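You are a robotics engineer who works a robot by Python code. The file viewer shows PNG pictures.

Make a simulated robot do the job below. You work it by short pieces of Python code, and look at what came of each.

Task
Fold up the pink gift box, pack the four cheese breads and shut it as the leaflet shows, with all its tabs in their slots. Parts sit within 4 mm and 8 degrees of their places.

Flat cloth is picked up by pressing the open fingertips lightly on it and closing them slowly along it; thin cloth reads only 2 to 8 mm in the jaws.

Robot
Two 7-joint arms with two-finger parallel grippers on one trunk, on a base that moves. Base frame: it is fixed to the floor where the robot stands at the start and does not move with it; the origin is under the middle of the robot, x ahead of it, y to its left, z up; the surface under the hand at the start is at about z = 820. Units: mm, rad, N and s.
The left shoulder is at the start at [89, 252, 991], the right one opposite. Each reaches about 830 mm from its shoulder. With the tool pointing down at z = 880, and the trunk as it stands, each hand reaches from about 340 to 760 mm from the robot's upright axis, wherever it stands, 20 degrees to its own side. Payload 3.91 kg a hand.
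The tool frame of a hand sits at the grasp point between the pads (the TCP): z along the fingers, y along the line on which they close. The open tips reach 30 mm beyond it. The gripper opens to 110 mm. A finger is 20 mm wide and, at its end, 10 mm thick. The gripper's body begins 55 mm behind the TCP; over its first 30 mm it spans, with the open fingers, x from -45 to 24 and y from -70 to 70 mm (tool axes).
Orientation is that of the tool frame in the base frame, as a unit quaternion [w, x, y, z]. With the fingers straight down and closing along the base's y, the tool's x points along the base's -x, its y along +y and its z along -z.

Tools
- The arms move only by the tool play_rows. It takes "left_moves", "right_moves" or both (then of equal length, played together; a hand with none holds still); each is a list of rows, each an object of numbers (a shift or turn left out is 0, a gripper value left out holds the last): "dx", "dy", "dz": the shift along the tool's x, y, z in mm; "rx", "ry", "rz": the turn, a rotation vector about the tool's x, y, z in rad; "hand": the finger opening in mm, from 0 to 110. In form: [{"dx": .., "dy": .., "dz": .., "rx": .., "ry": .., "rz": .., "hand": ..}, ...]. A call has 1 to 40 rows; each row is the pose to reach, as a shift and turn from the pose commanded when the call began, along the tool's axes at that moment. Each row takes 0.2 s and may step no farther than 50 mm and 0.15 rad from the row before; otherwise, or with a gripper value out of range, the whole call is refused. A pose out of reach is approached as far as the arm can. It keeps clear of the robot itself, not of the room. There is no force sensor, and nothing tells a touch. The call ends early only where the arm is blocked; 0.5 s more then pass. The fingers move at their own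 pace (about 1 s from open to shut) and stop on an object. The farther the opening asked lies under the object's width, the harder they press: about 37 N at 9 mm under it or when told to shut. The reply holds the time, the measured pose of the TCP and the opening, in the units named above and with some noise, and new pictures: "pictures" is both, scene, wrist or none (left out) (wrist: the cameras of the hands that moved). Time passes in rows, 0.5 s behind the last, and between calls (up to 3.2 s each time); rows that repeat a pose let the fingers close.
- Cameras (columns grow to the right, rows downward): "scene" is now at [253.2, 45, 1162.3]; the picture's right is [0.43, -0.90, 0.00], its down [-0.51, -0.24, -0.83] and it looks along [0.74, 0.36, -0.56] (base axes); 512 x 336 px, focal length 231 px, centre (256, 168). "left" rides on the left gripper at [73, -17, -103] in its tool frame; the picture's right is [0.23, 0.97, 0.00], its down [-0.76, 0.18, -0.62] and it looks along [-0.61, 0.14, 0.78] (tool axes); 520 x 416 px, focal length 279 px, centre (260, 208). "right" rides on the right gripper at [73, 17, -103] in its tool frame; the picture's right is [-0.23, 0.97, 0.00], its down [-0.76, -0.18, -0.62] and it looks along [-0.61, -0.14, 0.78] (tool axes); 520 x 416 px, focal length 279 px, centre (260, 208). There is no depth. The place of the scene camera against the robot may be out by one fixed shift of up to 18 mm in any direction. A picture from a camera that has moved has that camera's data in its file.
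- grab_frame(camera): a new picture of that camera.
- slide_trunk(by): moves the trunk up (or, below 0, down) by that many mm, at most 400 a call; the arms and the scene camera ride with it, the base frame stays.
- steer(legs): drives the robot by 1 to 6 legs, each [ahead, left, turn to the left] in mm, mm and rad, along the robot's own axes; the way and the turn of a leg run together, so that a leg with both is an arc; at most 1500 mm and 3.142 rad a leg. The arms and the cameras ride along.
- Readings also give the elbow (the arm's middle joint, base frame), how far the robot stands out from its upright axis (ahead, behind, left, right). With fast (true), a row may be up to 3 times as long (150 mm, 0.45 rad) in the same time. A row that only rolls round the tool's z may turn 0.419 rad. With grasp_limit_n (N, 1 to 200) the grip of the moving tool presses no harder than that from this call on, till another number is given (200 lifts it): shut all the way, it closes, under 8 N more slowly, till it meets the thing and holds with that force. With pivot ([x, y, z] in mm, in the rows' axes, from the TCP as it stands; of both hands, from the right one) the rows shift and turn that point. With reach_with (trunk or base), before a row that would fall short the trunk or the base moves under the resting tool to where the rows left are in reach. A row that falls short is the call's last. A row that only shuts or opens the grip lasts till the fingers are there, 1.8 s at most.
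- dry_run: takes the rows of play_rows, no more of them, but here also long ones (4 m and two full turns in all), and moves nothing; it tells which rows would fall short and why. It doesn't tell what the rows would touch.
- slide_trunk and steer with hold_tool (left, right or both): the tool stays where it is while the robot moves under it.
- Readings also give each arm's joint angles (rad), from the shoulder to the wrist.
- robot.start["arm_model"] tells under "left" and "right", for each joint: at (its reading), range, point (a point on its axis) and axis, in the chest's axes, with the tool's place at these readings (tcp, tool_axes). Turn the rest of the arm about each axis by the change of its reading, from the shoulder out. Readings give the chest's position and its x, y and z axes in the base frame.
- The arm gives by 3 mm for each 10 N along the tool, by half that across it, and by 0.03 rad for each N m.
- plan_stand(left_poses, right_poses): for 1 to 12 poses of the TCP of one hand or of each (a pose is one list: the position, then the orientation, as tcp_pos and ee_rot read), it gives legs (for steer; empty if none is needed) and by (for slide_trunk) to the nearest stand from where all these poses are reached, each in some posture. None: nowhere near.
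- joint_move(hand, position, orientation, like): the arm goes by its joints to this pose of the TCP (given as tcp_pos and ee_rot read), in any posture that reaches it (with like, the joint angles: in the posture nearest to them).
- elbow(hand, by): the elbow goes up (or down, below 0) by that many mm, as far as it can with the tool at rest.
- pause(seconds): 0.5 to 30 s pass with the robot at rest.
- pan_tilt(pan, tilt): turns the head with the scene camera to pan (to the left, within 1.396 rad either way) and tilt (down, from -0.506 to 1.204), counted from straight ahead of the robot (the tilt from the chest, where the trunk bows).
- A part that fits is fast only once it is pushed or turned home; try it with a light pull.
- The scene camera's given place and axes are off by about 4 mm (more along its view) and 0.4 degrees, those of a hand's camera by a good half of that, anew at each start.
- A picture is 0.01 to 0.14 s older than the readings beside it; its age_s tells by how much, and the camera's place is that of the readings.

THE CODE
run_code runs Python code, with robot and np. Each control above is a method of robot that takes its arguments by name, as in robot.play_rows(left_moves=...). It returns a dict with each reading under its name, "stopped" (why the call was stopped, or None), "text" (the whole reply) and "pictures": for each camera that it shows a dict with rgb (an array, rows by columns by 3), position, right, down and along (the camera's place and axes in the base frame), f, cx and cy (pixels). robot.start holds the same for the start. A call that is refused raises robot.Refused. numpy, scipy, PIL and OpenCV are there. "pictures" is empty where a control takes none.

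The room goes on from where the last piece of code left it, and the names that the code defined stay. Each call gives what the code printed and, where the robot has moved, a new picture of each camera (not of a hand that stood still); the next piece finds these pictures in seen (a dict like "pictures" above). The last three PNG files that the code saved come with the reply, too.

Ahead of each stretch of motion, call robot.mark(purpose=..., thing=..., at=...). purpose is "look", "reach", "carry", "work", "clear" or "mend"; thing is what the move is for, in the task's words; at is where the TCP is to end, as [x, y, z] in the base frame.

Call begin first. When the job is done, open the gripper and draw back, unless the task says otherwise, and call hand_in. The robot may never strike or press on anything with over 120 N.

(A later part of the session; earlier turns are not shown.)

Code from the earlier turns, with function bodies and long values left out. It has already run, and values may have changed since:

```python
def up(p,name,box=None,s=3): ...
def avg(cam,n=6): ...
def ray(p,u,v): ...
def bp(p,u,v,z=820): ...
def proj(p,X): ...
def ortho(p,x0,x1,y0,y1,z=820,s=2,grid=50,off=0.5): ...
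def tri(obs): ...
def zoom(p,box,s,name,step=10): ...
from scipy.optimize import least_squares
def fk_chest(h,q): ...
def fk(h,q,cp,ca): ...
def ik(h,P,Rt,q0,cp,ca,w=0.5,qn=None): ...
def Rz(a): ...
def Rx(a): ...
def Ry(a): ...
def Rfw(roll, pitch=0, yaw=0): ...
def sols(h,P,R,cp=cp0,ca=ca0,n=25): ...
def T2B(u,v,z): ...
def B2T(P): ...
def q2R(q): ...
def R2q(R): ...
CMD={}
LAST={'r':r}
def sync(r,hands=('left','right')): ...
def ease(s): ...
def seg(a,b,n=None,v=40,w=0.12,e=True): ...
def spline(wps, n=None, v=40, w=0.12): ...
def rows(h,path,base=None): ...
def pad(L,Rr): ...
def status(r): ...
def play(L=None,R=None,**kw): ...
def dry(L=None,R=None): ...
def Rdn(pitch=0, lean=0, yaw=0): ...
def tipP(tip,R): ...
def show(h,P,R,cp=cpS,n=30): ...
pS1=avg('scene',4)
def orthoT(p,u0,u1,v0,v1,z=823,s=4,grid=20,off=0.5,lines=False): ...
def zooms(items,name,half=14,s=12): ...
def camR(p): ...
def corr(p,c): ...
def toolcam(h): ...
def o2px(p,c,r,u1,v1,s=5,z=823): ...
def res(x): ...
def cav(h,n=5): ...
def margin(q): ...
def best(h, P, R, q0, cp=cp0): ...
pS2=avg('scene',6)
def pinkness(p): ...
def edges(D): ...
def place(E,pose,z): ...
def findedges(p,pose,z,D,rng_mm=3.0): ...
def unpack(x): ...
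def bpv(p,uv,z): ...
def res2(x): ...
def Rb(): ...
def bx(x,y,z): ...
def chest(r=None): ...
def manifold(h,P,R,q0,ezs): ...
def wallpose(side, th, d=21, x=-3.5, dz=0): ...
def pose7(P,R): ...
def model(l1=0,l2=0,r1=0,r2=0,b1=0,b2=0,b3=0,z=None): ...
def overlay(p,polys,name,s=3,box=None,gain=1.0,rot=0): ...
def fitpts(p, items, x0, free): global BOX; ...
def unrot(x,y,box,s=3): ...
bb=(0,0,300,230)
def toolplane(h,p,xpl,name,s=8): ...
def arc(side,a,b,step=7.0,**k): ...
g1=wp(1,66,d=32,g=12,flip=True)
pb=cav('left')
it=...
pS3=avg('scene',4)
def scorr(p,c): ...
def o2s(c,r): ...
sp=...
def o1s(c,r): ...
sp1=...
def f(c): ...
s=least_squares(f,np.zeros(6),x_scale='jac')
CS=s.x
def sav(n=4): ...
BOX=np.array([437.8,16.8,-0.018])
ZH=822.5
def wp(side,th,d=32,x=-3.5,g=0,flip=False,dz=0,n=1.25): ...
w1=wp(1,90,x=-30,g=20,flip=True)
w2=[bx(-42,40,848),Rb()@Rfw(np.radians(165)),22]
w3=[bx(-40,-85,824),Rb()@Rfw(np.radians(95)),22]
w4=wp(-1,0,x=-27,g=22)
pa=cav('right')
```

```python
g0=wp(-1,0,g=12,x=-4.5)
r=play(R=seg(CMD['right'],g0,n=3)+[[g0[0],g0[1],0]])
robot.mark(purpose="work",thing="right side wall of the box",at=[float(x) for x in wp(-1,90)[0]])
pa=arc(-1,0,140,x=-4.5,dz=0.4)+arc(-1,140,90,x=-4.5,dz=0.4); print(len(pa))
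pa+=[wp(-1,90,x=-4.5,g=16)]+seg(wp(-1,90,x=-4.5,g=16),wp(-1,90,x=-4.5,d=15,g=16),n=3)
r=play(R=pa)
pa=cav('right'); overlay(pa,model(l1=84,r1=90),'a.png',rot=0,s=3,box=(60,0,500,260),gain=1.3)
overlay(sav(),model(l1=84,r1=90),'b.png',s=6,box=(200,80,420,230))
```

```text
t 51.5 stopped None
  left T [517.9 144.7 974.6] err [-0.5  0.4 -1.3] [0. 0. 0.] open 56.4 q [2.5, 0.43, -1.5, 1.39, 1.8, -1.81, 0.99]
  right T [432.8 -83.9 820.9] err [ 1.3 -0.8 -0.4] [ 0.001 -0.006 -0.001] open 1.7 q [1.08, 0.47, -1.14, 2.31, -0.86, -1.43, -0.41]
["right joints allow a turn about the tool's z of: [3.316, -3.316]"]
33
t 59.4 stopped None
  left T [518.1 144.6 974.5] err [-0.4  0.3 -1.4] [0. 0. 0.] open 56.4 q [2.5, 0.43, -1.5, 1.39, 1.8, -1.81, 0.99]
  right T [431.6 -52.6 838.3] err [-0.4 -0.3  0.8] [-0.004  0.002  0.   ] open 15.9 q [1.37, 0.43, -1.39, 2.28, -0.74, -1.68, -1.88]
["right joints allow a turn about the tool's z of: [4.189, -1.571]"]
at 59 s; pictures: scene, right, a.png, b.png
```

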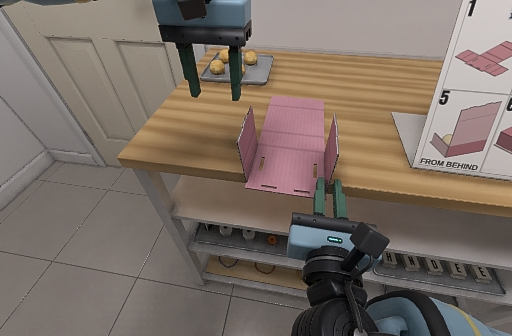

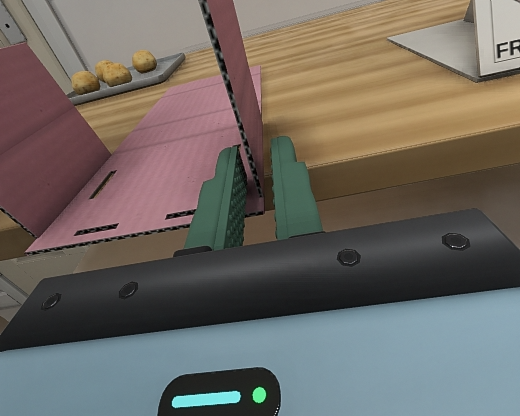

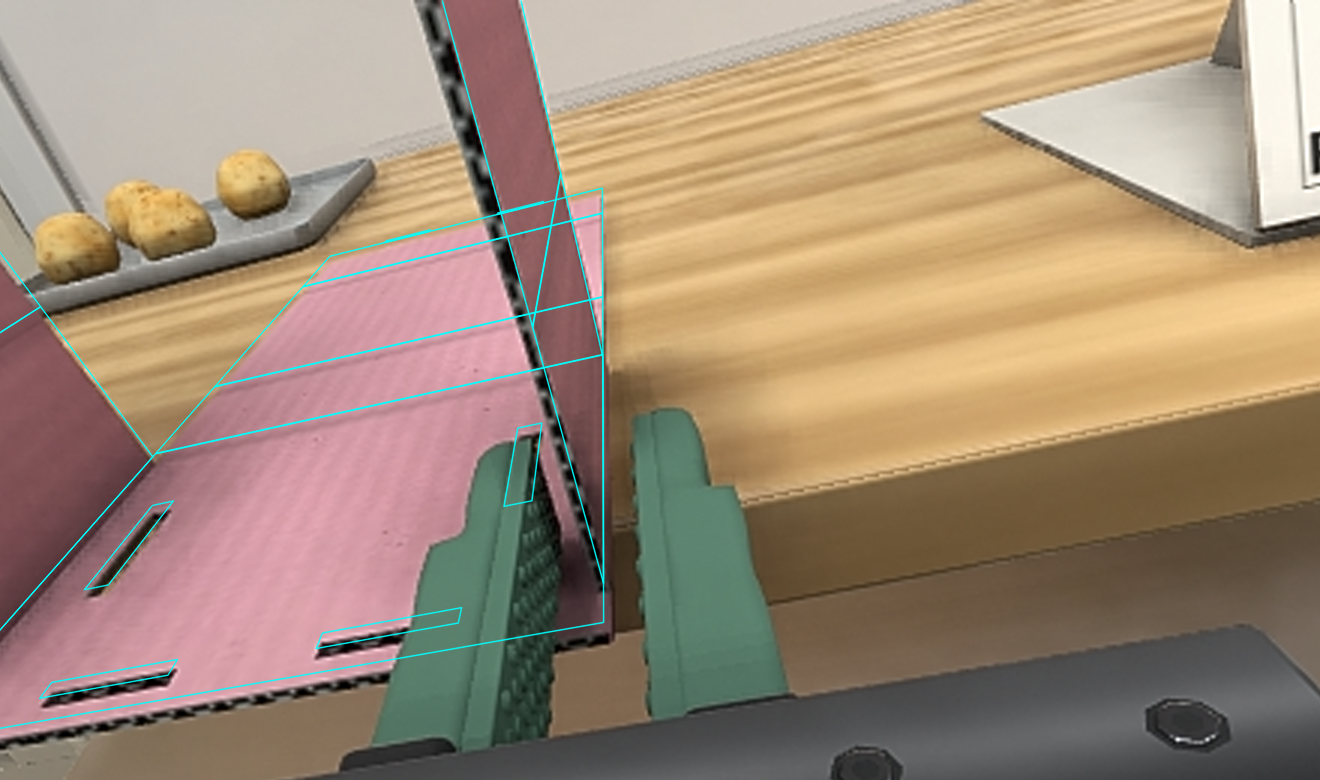

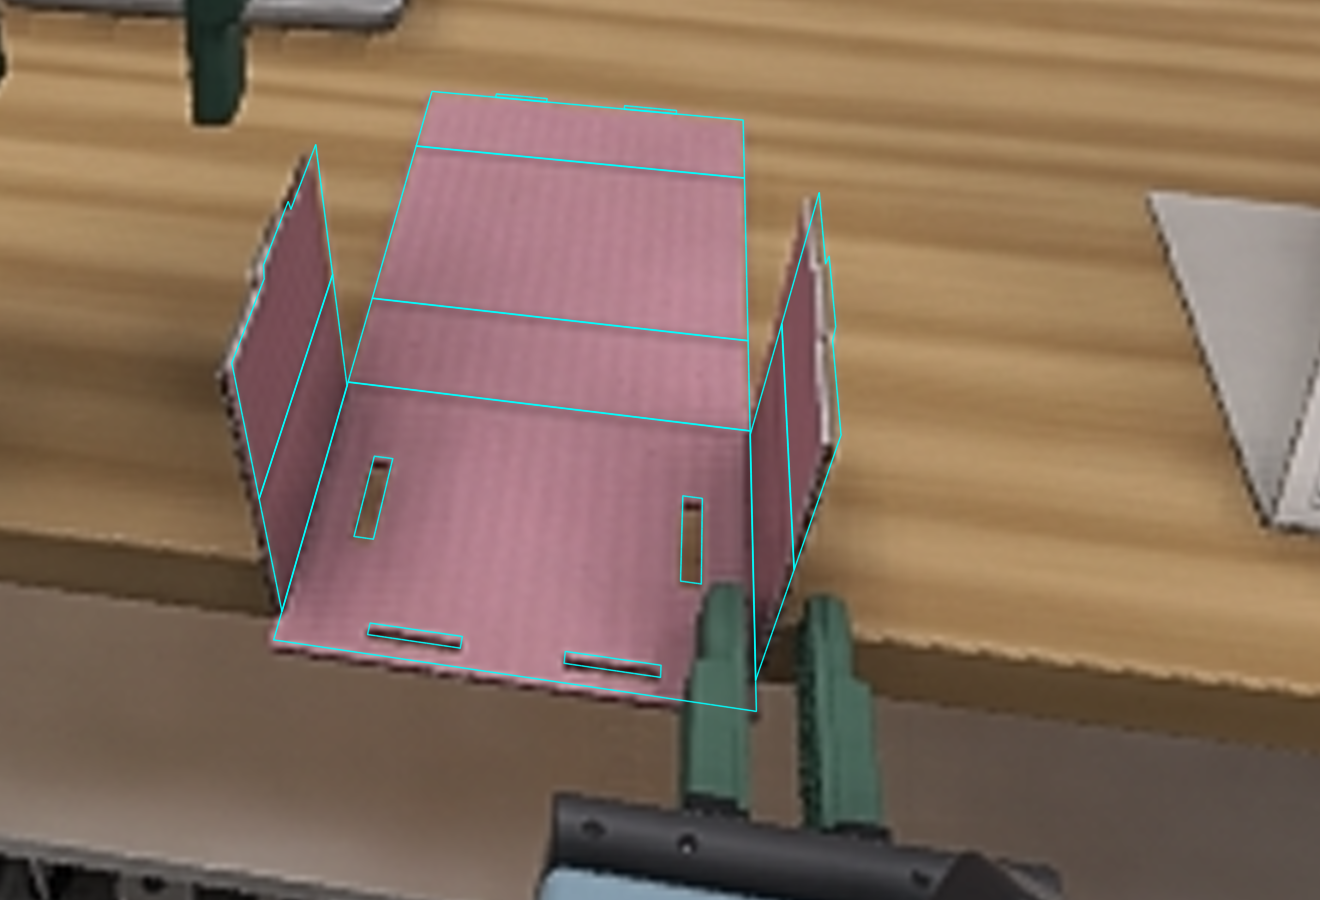

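```python
BOX=np.array([437.0,17.0,-0.018])
def inner(side,th,g,pitch=0.0,x=64,r1=42,dw=0,dz=0):
    a=np.radians(th); e=np.array([np.sin(a),np.cos(a)]); n=np.array([-np.cos(a),np.sin(a)])
    if th<=90: c=r1*e+6*n; wpad,zt=c[0]-6,c[1]-4
    else: c=(r1-6)*e+2*n; wpad,zt=c
    w=wpad-g/2+dw; R=Rz(BOX[2])@Rdn(pitch)
    return [tipP(bx(x,side*(68-w),ZH+46+zt+dz+10*np.sin(pitch)),R),R,g]
def gsched(th): 
    a=np.radians(th); wpad=36*np.sin(a)-2*np.cos(a)
    return 46 if th<=100 else min(46,wpad+np.interp(th,[100,130,140],[10,8,3.2]))
st=inner(-1,-8,46,pitch=0.12)
over=[st[0]+T2B(0,22,30),st[1],46]
toSt=spline([CMD['left'],over,st],v=40)
ths=list(np.linspace(-8,140,19)[1:])
fold=[inner(-1,t,gsched(t),pitch=0.12*max(0,1-t/110)) for t in ths]
print([ (round(t),B2T(p[0]).round(0).tolist(),round(p[2])) for t,p in zip(ths,fold)])
_=dry(L=toSt+fold)
```

```text
[(0, [496.0, -87.0, 938.0], 46), (8, [496.0, -81.0, 938.0], 46), (17, [496.0, -75.0, 937.0], 46), (25, [497.0, -69.0, 936.0], 46), (33, [497.0, -63.0, 934.0], 46), (41, [497.0, -58.0, 931.0], 46), (50, [498.0, -53.0, 927.0], 46), (58, [498.0, -49.0, 922.0], 46), (66, [498.0, -45.0, 918.0], 46), (74, [499.0, -42.0, 912.0], 46), (82, [499.0, -40.0, 906.0], 46), (91, [499.0, -39.0, 900.0], 46), (99, [500.0, -39.0, 895.0], 46), (107, [500.0, -39.0, 890.0], 45), (115, [500.0, -40.0, 885.0], 42), (124, [500.0, -41.0, 880.0], 40), (132, [500.0, -42.0, 876.0], 35), (140, [500.0, -41.0, 872.0], 28)]
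every row is in reach
at 59 s; pictures: scene
```

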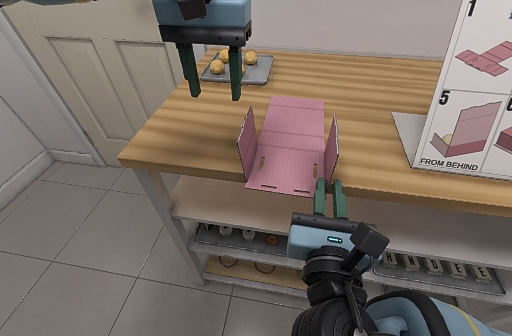

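```python
robot.mark(purpose="reach",thing="right inner panel of the box",at=[float(x) for x in st[0]])
over=[st[0]+T2B(0,7,27),st[1],46]
toSt=spline([CMD['left'],over,st],v=40)
hold=wp(-1,90,x=-4,d=15,g=0,n=0.6)
r=play(L=toSt,R=[hold])
pa=cav('right'); overlay(pa,model(l1=83,r1=90),'a.png',rot=0,s=3,box=(60,0,500,260),gain=1.3)
pb=cav('left'); overlay(pb,model(l1=83,r1=90),'b.png',rot=2,s=3,box=(60,0,500,260),gain=1.3)
```

```text
t 61.9 stopped None
  left T [495.5 -90.2 936.9] err [0.  2.7 0.7] [-0.002 -0.     0.003] open 46.6 q [2.48, -0.15, -1.54, 1.06, 1.7, -1.65, 1.2]
  right T [431.5 -51.6 839.1] err [-0.2 -0.1  1.6] [-0.004  0.002  0.003] open 1.8 q [1.38, 0.42, -1.39, 2.28, -0.74, -1.68, -1.89]
["left joints allow a turn about the tool's z of: [4.189, -1.745]", "right joints allow a turn about the tool's z of: [4.189, -1.571]"]
at 62 s; pictures: scene, right, left, a.png, b.png
```

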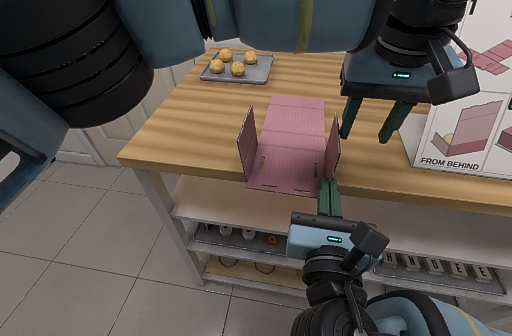

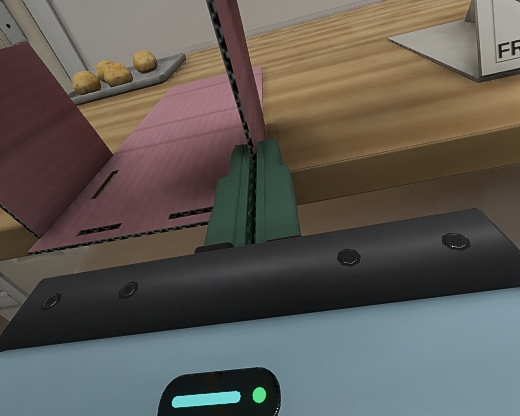

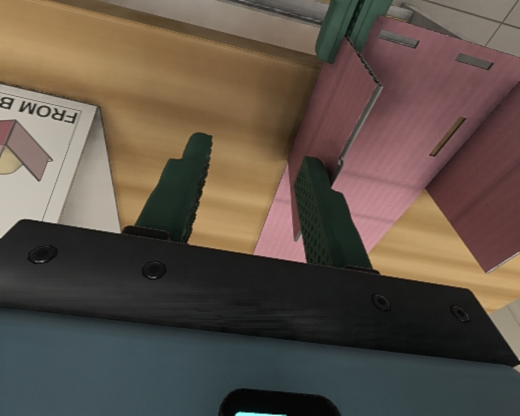

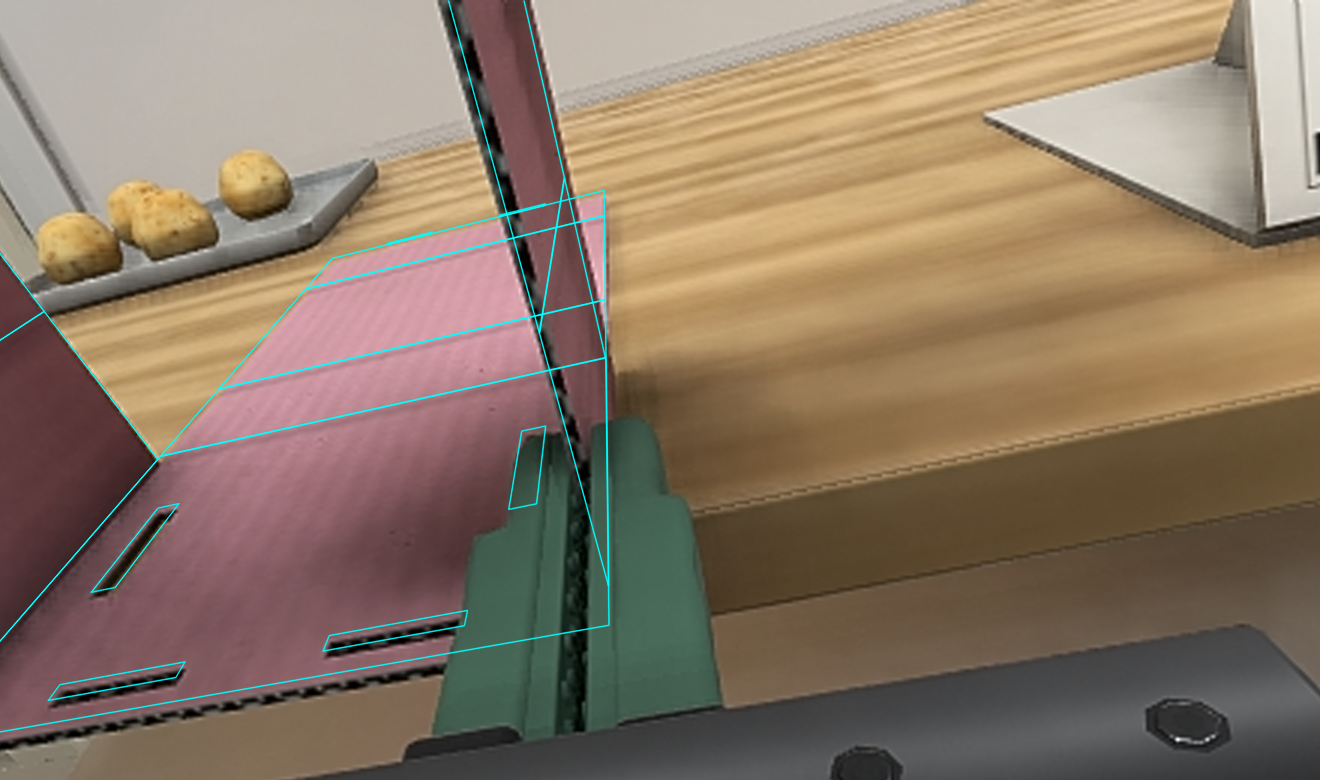

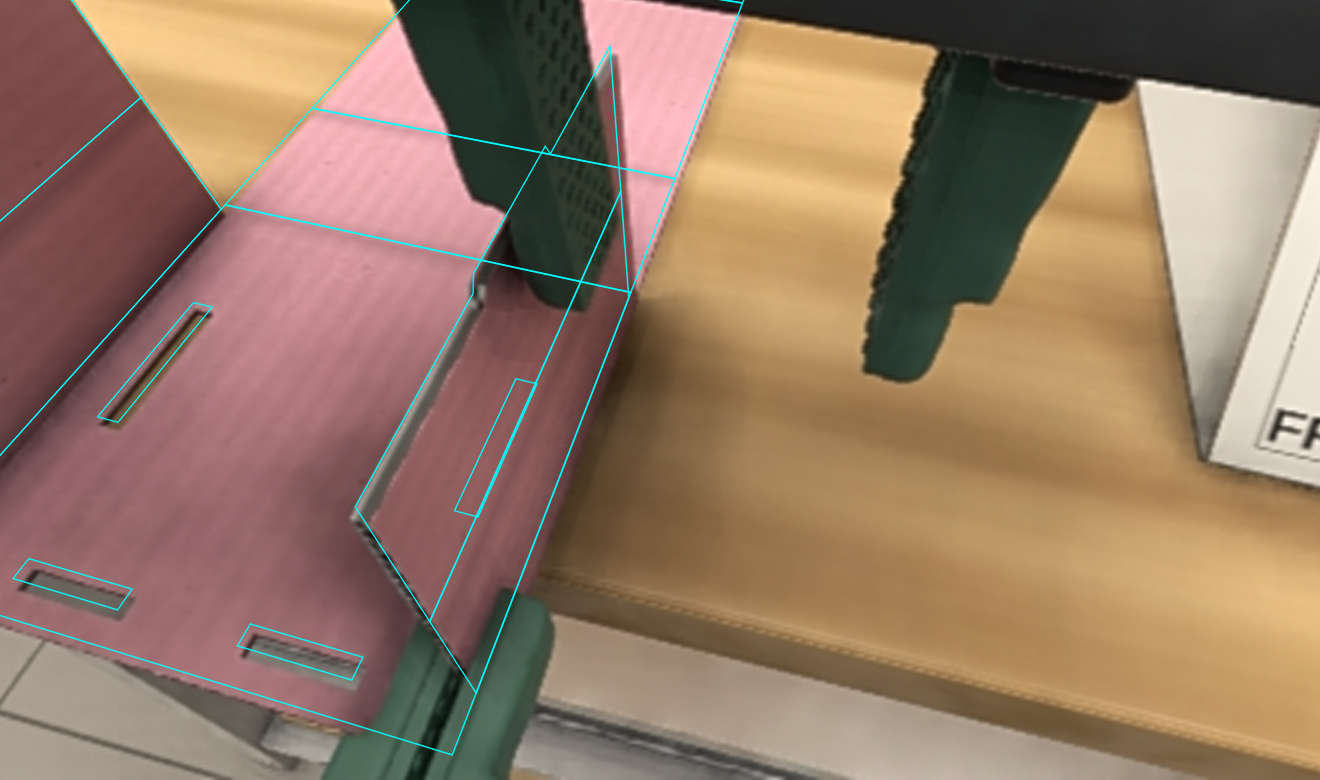

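```python
BOX=np.array([436.0,16.6,-0.016])
robot.mark(purpose="work",thing="right inner panel of the box",at=[float(x) for x in inner(-1,158,20)[0]])
ths=[2,13,25,37,49,61,73,85,96,105]
r=play(L=[inner(-1,t,gsched(t),pitch=0.12*max(0,1-t/105)) for t in ths])
pa=cav('right'); overlay(pa,model(l1=83,r1=90,r2=105),'a.png',rot=0,s=3,box=(60,0,500,260),gain=1.3)
pb=cav('left'); overlay(pb,model(l1=83,r1=90,r2=105),'b.png',rot=2,s=3,box=(60,0,500,260),gain=1.3)
```

```text
t 64.7 stopped None
  left T [500.  -38.5 892.1] err [0.9 1.1 1. ] [0.    0.004 0.001] open 45.1 q [2.38, -0.0, -1.55, 1.18, 1.73, -1.66, 1.18]
  right T [431.9 -51.5 838.8] err [0.1 0.1 1.3] [-0.    -0.     0.002] open 1.8 q [1.37, 0.42, -1.39, 2.28, -0.75, -1.68, -1.88]
["left joints allow a turn about the tool's z of: [4.189, -2.094]"]
at 65 s; pictures: scene, right, left, a.png, b.png
```

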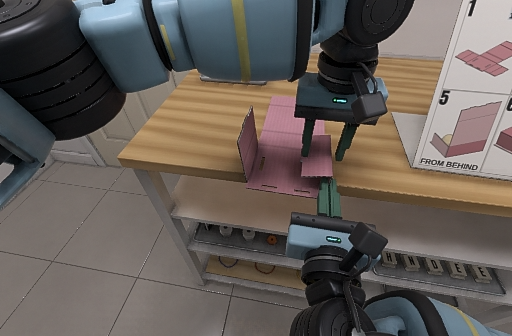

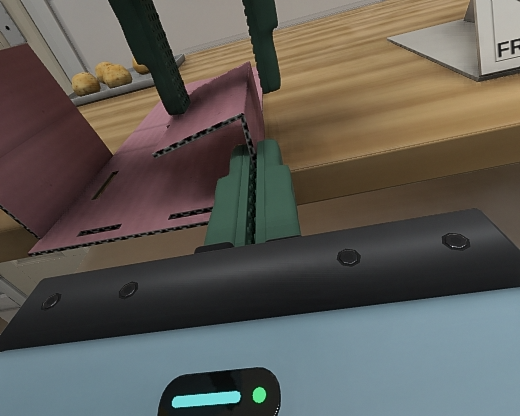

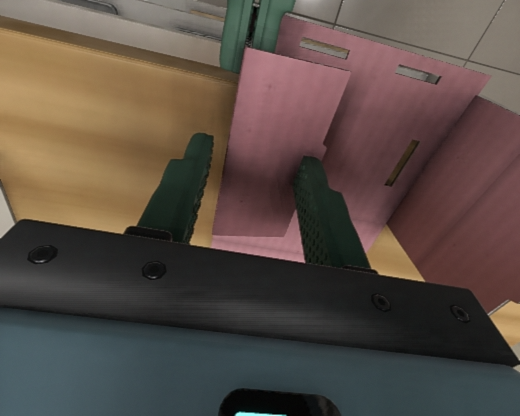

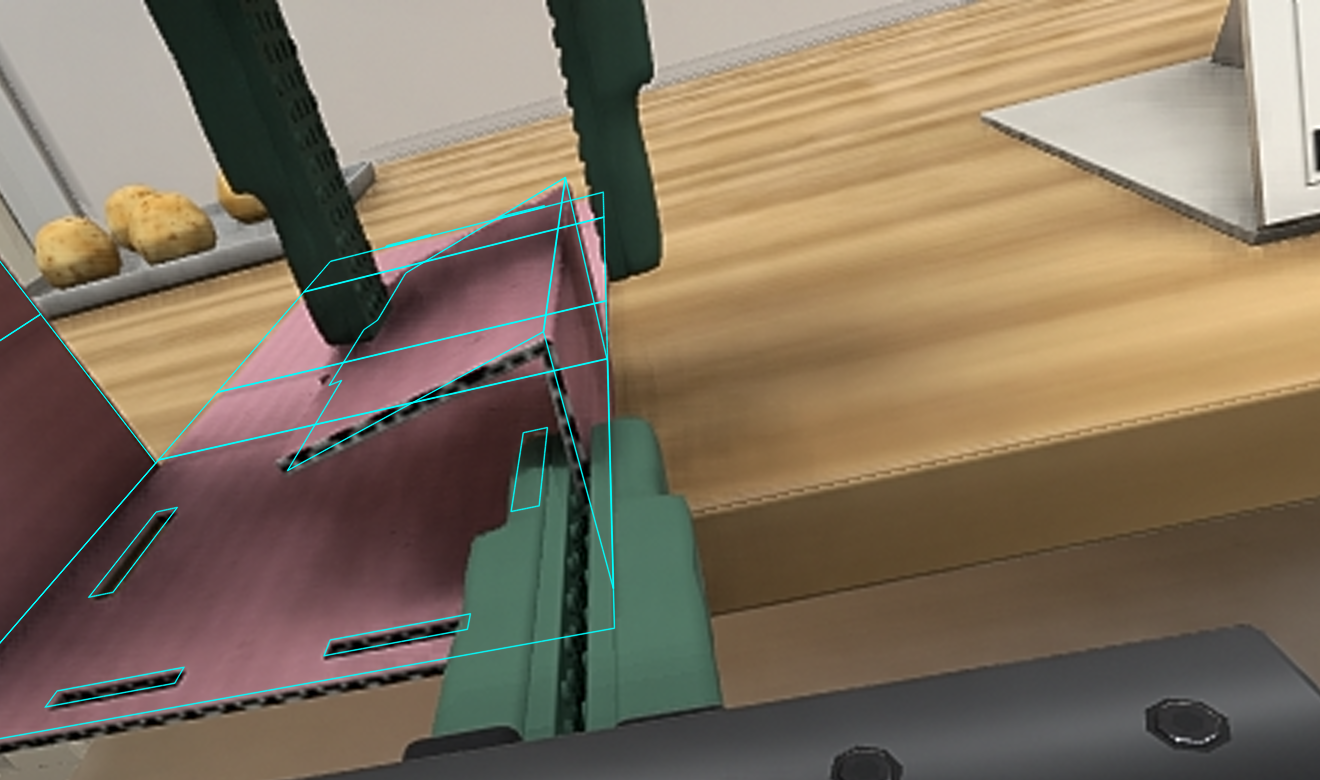

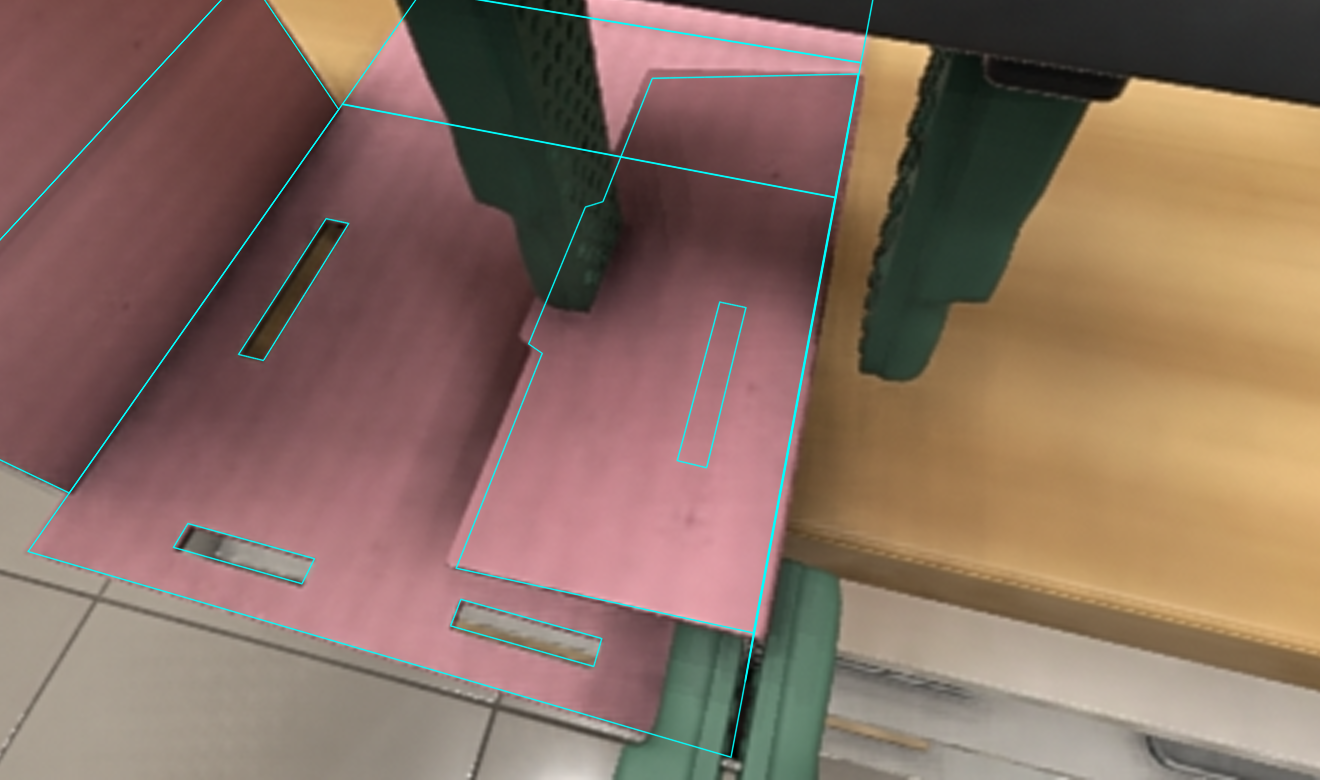

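```python
ZM=821.3
def inner(side,th,g,pitch=0.0,x=64,r1=42,dw=0,dz=0):
    a=np.radians(th); e=np.array([np.sin(a),np.cos(a)]); n=np.array([-np.cos(a),np.sin(a)])
    if th<=90: c=r1*e+5.25*n; wpad,zt=c[0]-6,c[1]-4
    else: c=(r1-6)*e+1.25*n; wpad,zt=c
    w=wpad-g/2+dw; R=Rz(BOX[2])@Rdn(pitch)
    return [tipP(bx(x,side*(68-w),ZM+46+zt+dz+10*np.sin(pitch)),R),R,g]
def gsched(th): 
    a=np.radians(th); wpad=36*np.sin(a)-1.25*np.cos(a)
    return 46 if th<=100 else min(46,wpad+np.interp(th,[100,130,140],[10,6.5,2.2]))
r=play(L=[inner(-1,t,gsched(t)) for t in (114,123,131,137,140)]+[inner(-1,140,gsched(140))])
def both(m,gain=1.3,bl=(60,0,500,260),br=(60,0,500,260)):
    global pa,pb
    pa=cav('right'); overlay(pa,m,'a.png',rot=0,s=3,box=br,gain=gain)
    pb=cav('left'); overlay(pb,m,'b.png',rot=2,s=3,box=bl,gain=gain)
both(model(l1=83,r1=90,r2=140,z=821.3))
```

```text
t 66.0 stopped None
  left T [498.8 -41.3 871. ] err [-0.3  0.2  0.5] [ 0.004  0.002 -0.001] open 26.5 q [2.34, -0.01, -1.56, 1.19, 1.7, -1.64, 1.19]
  right T [431.9 -51.5 838.8] err [0.1 0.1 1.3] [ 0.     0.    -0.001] open 1.8 q [1.37, 0.42, -1.39, 2.28, -0.75, -1.68, -1.88]
["left joints allow a turn about the tool's z of: [4.189, -1.745]"]
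at 66 s; pictures: scene, right, left, a.png, b.png
```

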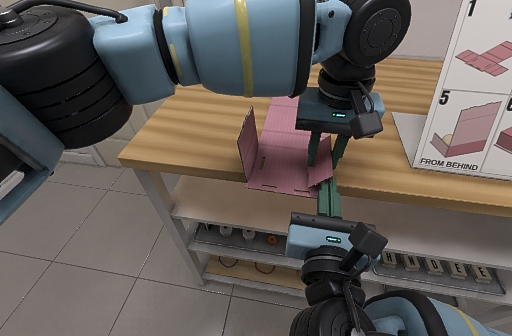

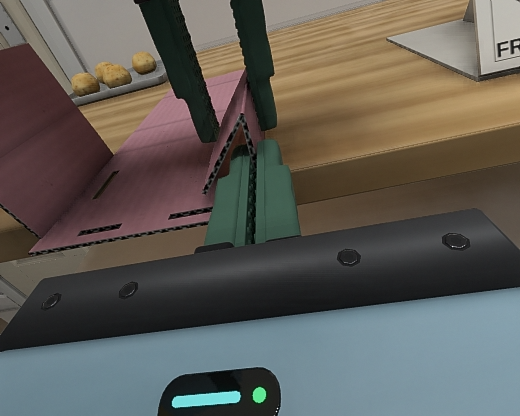

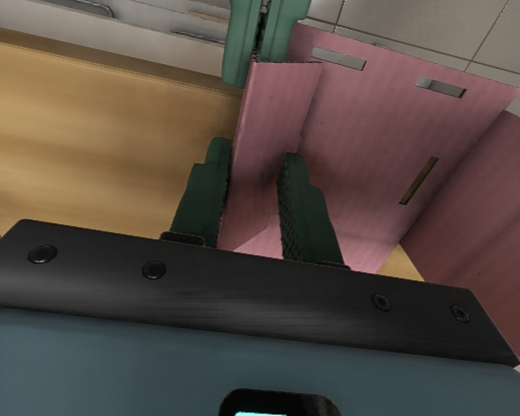

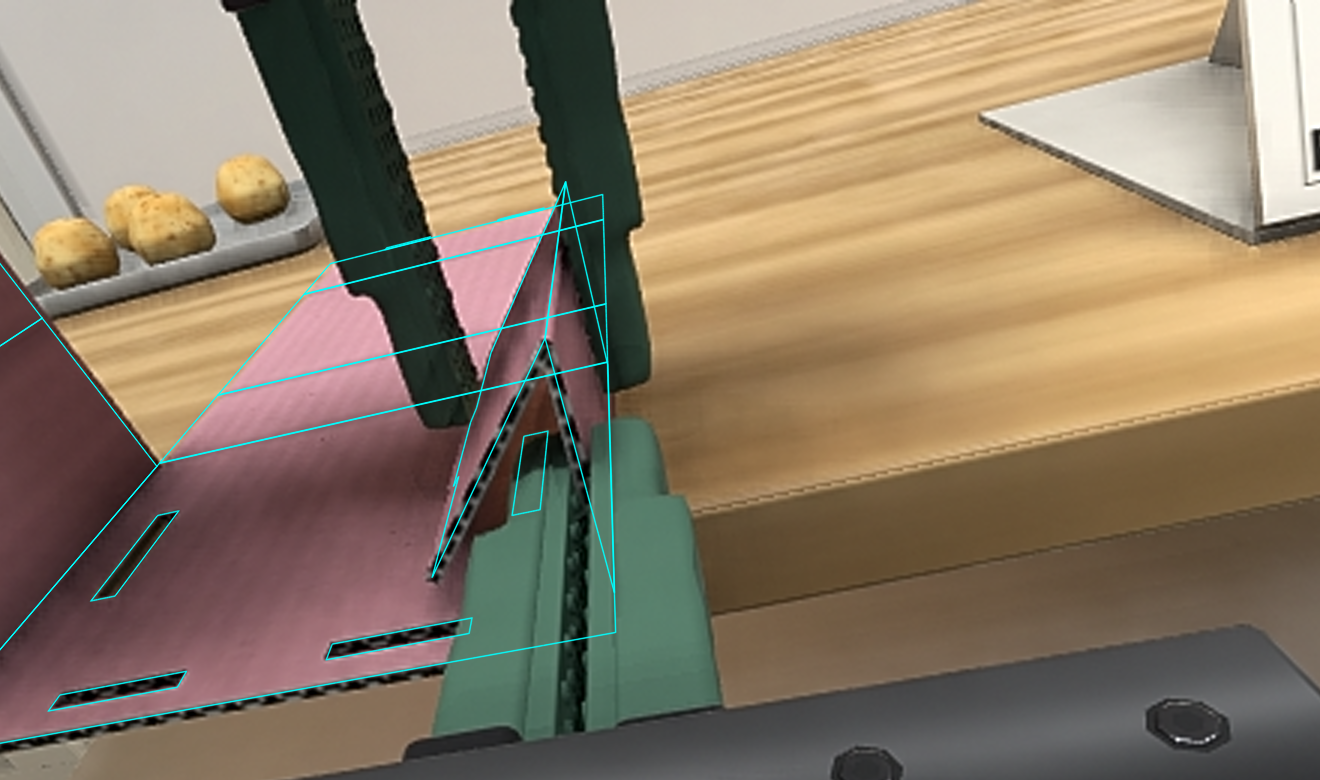

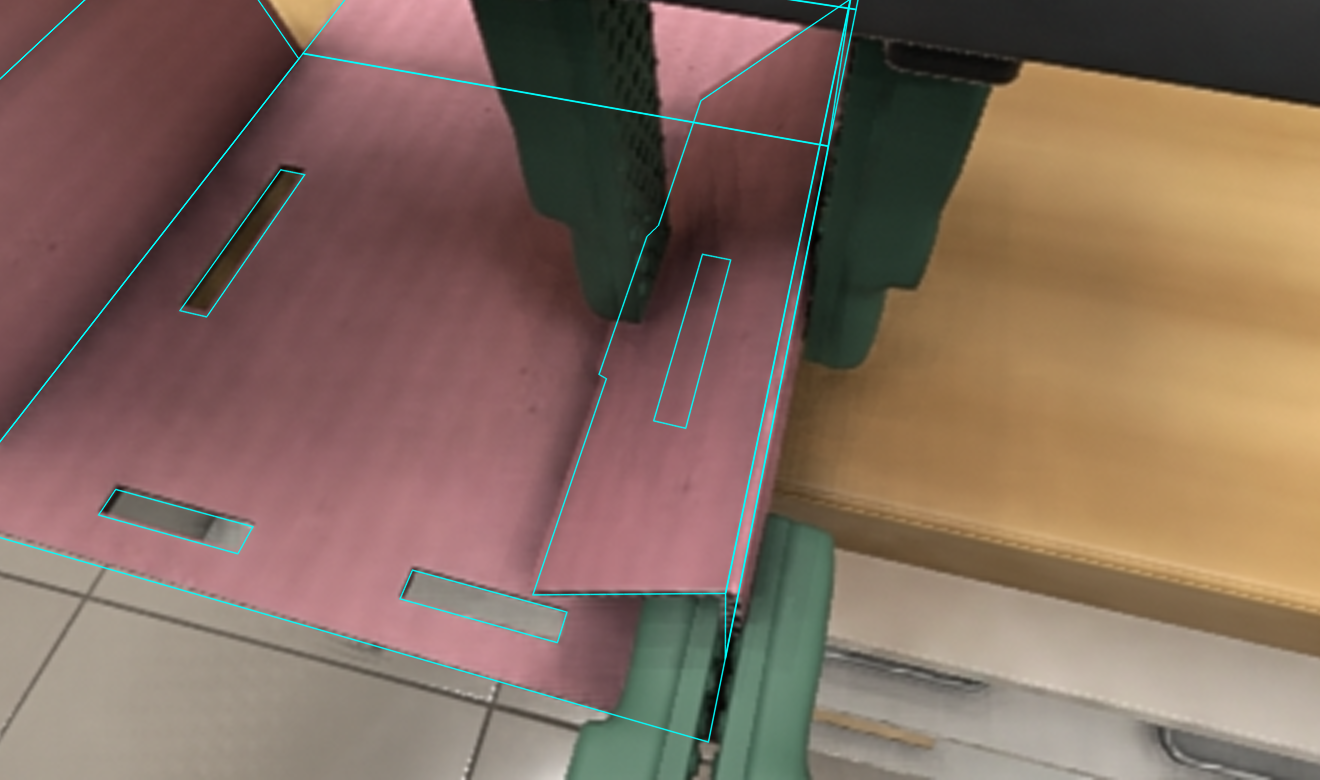

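```python
BOXh=BOX.copy()
o1=[CMD['right'][0]+T2B(0,-1.2,0),CMD['right'][1],7]; o2=[o1[0]+Rb()@np.array([-34,0,0.]),o1[1],7]
r=play(R=[o1]+seg(o1,o2,n=4))
r=play(L=[inner(-1,146,22.8),inner(-1,152,19.4),inner(-1,158.5,15.6),inner(-1,158.5,15.6)])
both(model(l1=83,r1=90,r2=158.3,z=821.3))
```

```text
t 67.4 stopped None
  left T [498.9 -41.3 870.9] err [-0.2  0.2  0.4] [0.002 0.002 0.001] open 26.5 q [2.34, -0.01, -1.56, 1.19, 1.7, -1.63, 1.19]
  right T [396.  -51.6 837.6] err [-1.7  0.5  0.1] [ 0.002  0.001 -0.002] open 7.6 q [1.31, 0.41, -1.42, 2.36, -0.84, -1.74, -1.94]
["right joints allow a turn about the tool's z of: [4.538, -1.396]"]
t 68.3 stopped None
  left T [498.4 -43.  869.5] err [-0.6  2.8  5.2] [0.008 0.001 0.003] open 18.3 q [2.34, -0.02, -1.56, 1.18, 1.69, -1.64, 1.19]
  right T [397.  -50.4 838.6] err [-0.8  1.8  1.1] [-0.002 -0.001  0.   ] open 7.6 q [1.31, 0.4, -1.42, 2.35, -0.84, -1.74, -1.94]
["left joints allow a turn about the tool's z of: [4.189, -1.745]"]
at 68 s; pictures: scene, right, left, a.png, b.png
```

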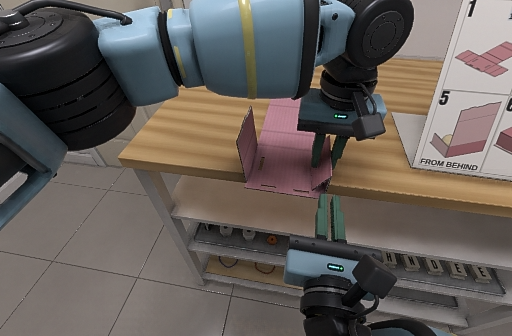

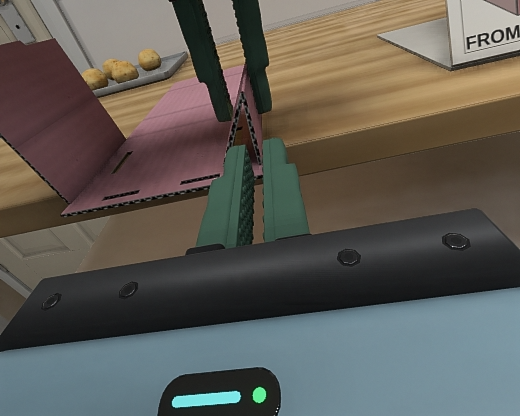

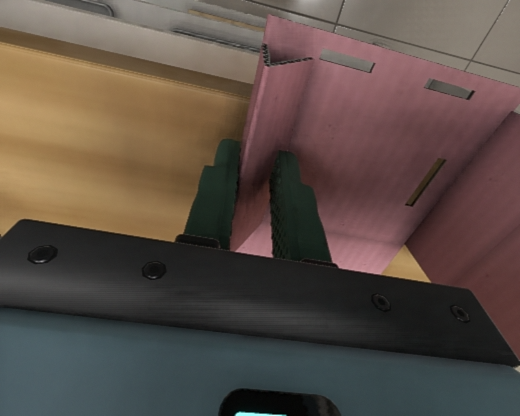

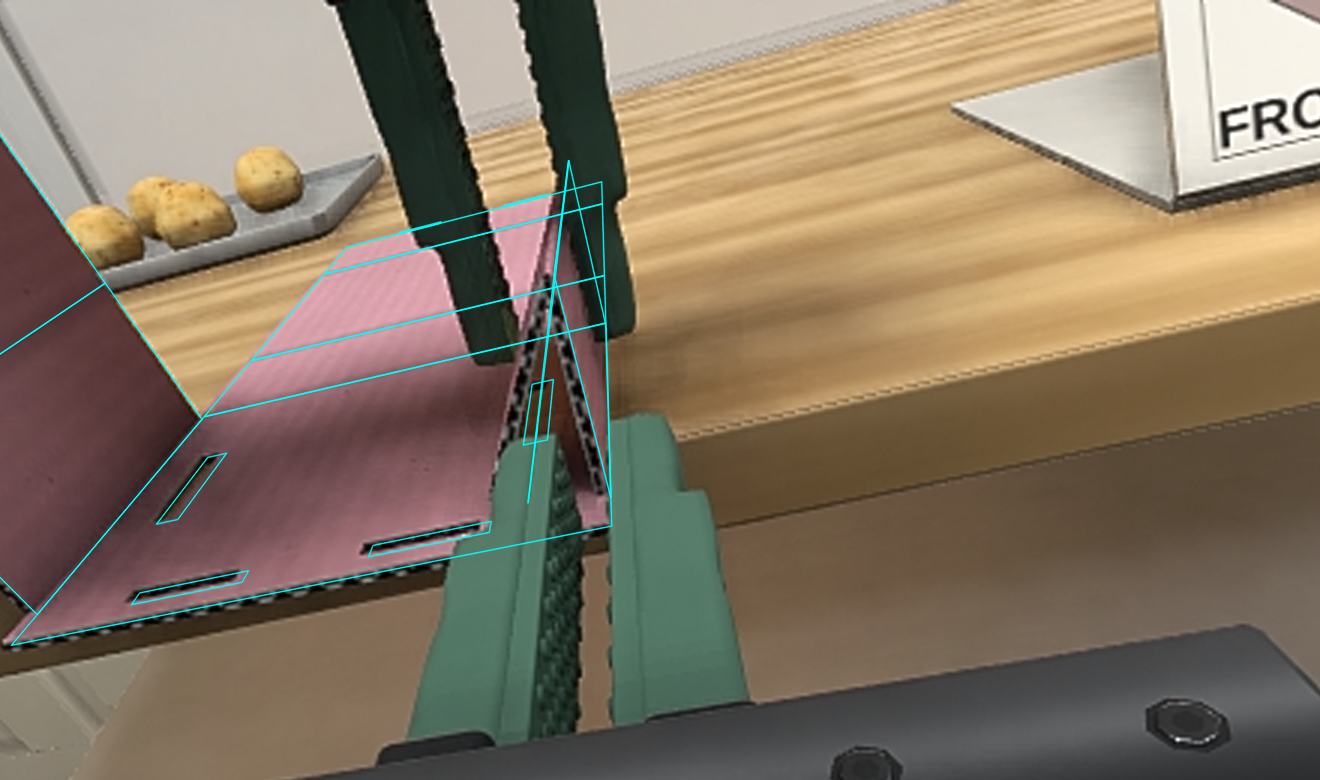

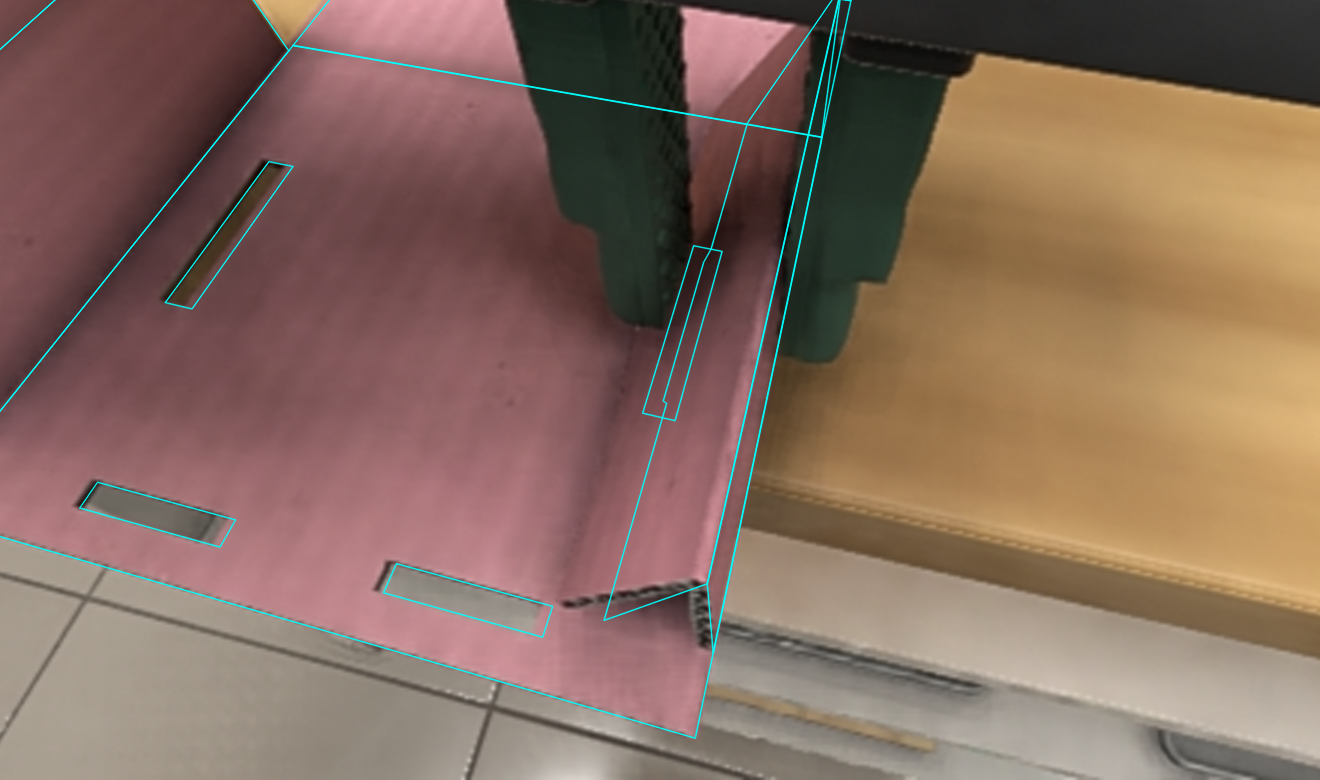

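```python
def lean(pose,side,deg,g=None,dz=0,piv=None):
    Rr=Rb()@Rx(np.radians(-side*deg))@Rb().T; c=bx(0,side*68,ZM) if piv is None else piv
    return [c+Rr@(pose[0]-c)+[0,0,dz],Rr@pose[1],pose[2] if g is None else g]
up0=[bx(64,-(68-5.8),869.3),Rz(BOX[2])@Rdn(),15.6]
print(B2T(up0[0]))
r=play(L=[lean(up0,-1,2),lean(up0,-1,5),lean(up0,-1,5,g=12.5),lean(up0,-1,5,g=12.5)])
both(model(l1=83,r1=85,r2=158.3,z=821.3))
```

```text
[498.99665064 -46.61599488 869.3       ]
t 70.0 stopped None
  left T [497.3 -50.1 867.7] err [-1.6  0.8 -1.9] [0.003 0.    0.001] open 13.4 q [2.35, -0.08, -1.59, 1.11, 1.69, -1.69, 1.18]
  right T [397.4 -50.9 838.4] err [-0.4  1.3  0.9] [ 0.     0.    -0.001] open 7.6 q [1.31, 0.4, -1.42, 2.35, -0.84, -1.74, -1.94]
["left joints allow a turn about the tool's z of: [4.189, -1.745]"]
at 70 s; pictures: scene, right, left, a.png, b.png
```

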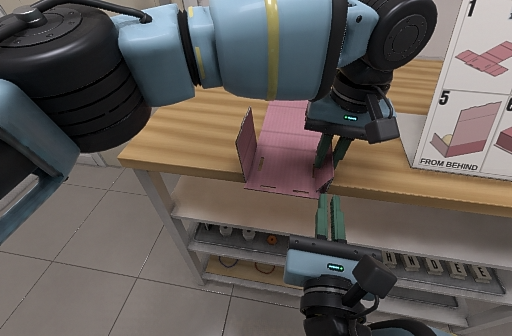

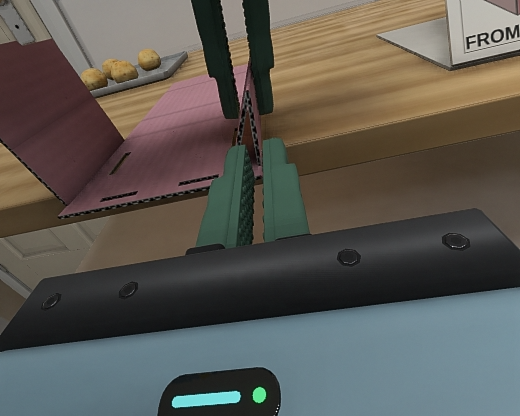

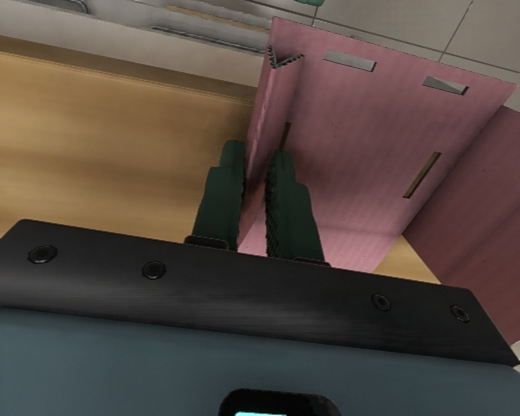

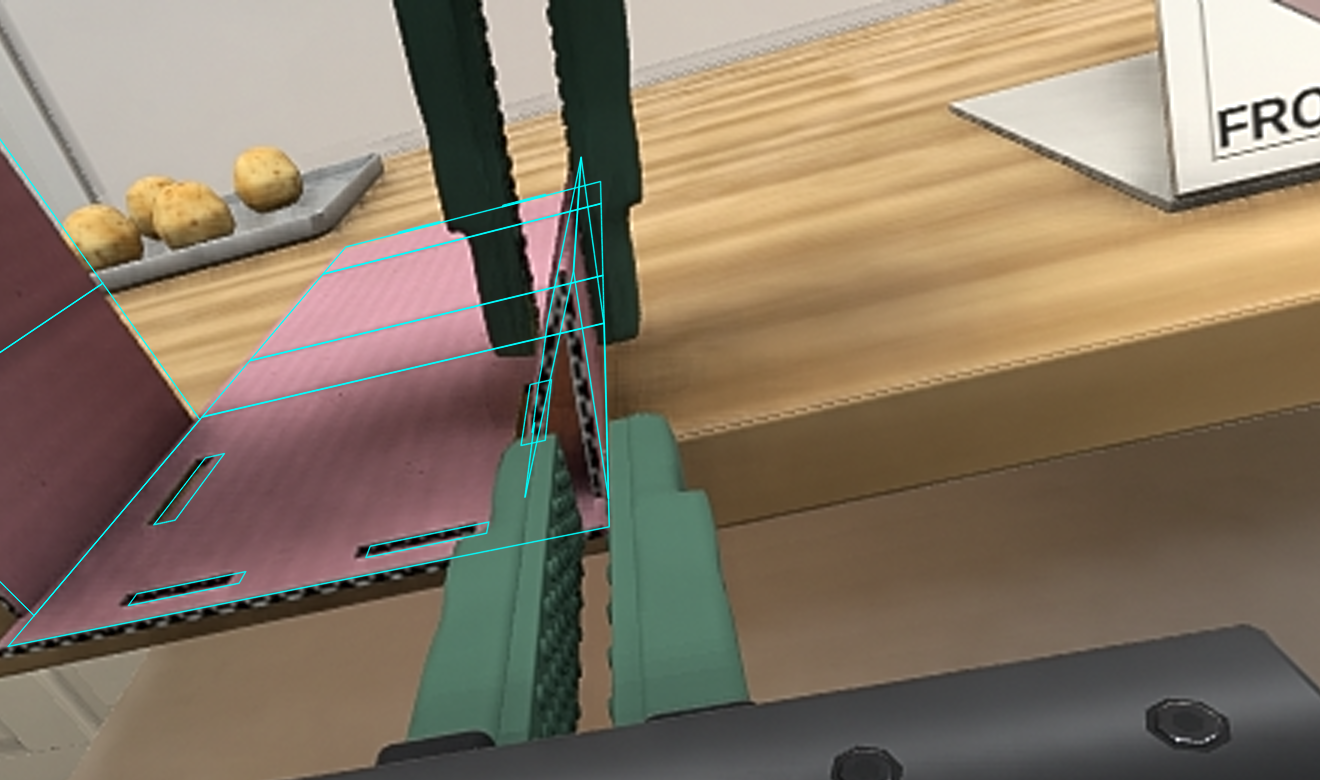

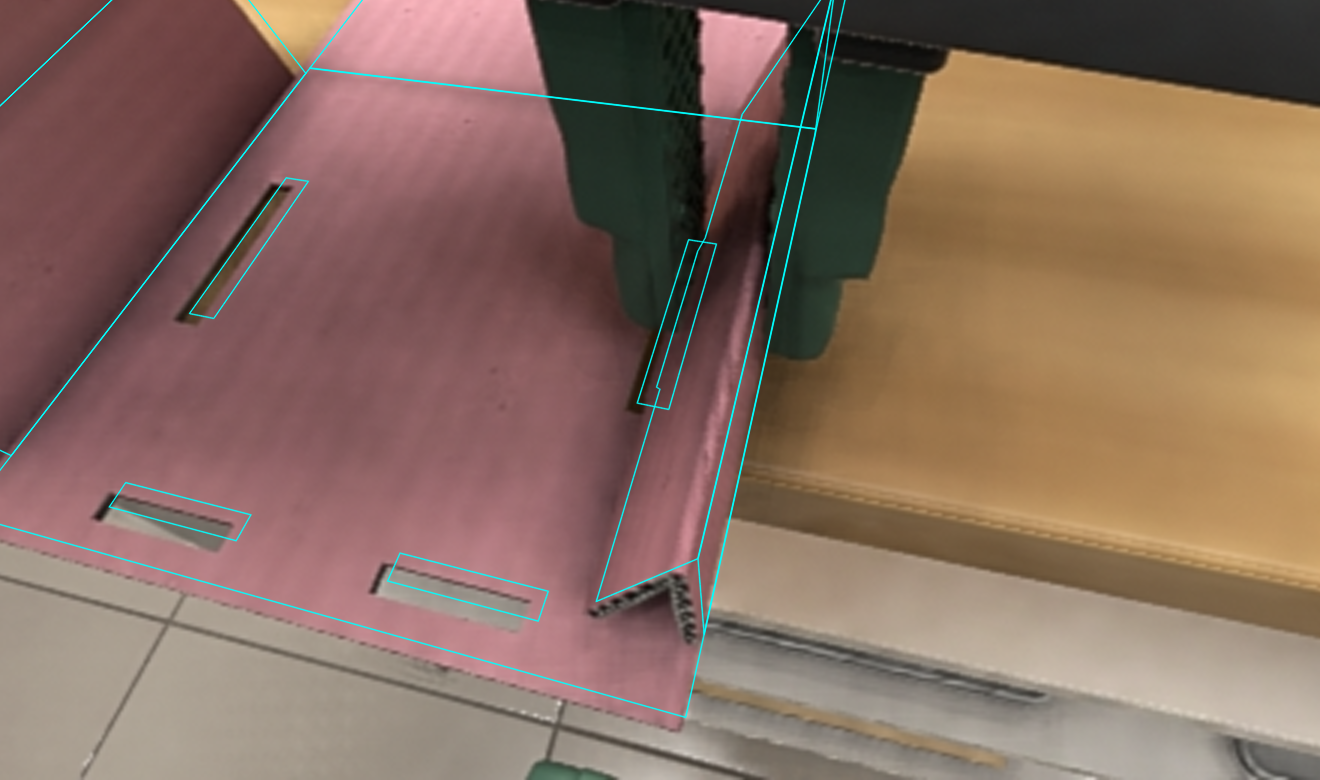

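```python
r=play(L=[lean(up0,-1,2,g=12.5,dz=-1),lean(up0,-1,-0.5,g=12.5,dz=-1.5),lean(up0,-1,-0.5,g=12.5,dz=-1.5)])
pq=cav('left'); zoom(pq,(220,20,380,200),6,'c.png')
robot.mark(purpose="clear",thing="right inner panel of the box",at=[float(x) for x in up0[0]+[0,0,90]])
r=play(L=[[up0[0]+T2B(0,2,0),up0[1],20],[up0[0]+T2B(0,5,4),up0[1],32]])
both(model(l1=83,r1=90,r2=158.3,z=821.3))
```

```text
t 70.8 stopped None
  left T [498.2 -46.4 867.8] err [-0.8 -0.2  0.1] [ 0.004 -0.004  0.003] open 13.6 q [2.34, -0.02, -1.57, 1.18, 1.7, -1.61, 1.19]
  right T [397.  -50.8 838.2] err [-0.8  1.4  0.7] [ 0.     0.    -0.001] open 7.6 q [1.31, 0.41, -1.43, 2.35, -0.84, -1.74, -1.93]
["left joints allow a turn about the tool's z of: [4.189, -1.745]"]
t 71.6 stopped None
  left T [498.1 -40.1 872.9] err [-0.9  1.5 -0.4] [-0.002 -0.004  0.003] open 31.4 q [2.34, 0.0, -1.57, 1.2, 1.7, -1.62, 1.2]
  right T [397.4 -51.  838.4] err [-0.4  1.2  0.9] [ 0.    -0.    -0.004] open 7.6 q [1.31, 0.41, -1.43, 2.35, -0.84, -1.74, -1.93]
["left joints allow a turn about the tool's z of: [4.189, -1.745]"]
at 72 s; pictures: scene, left, c.png, a.png, b.png
```

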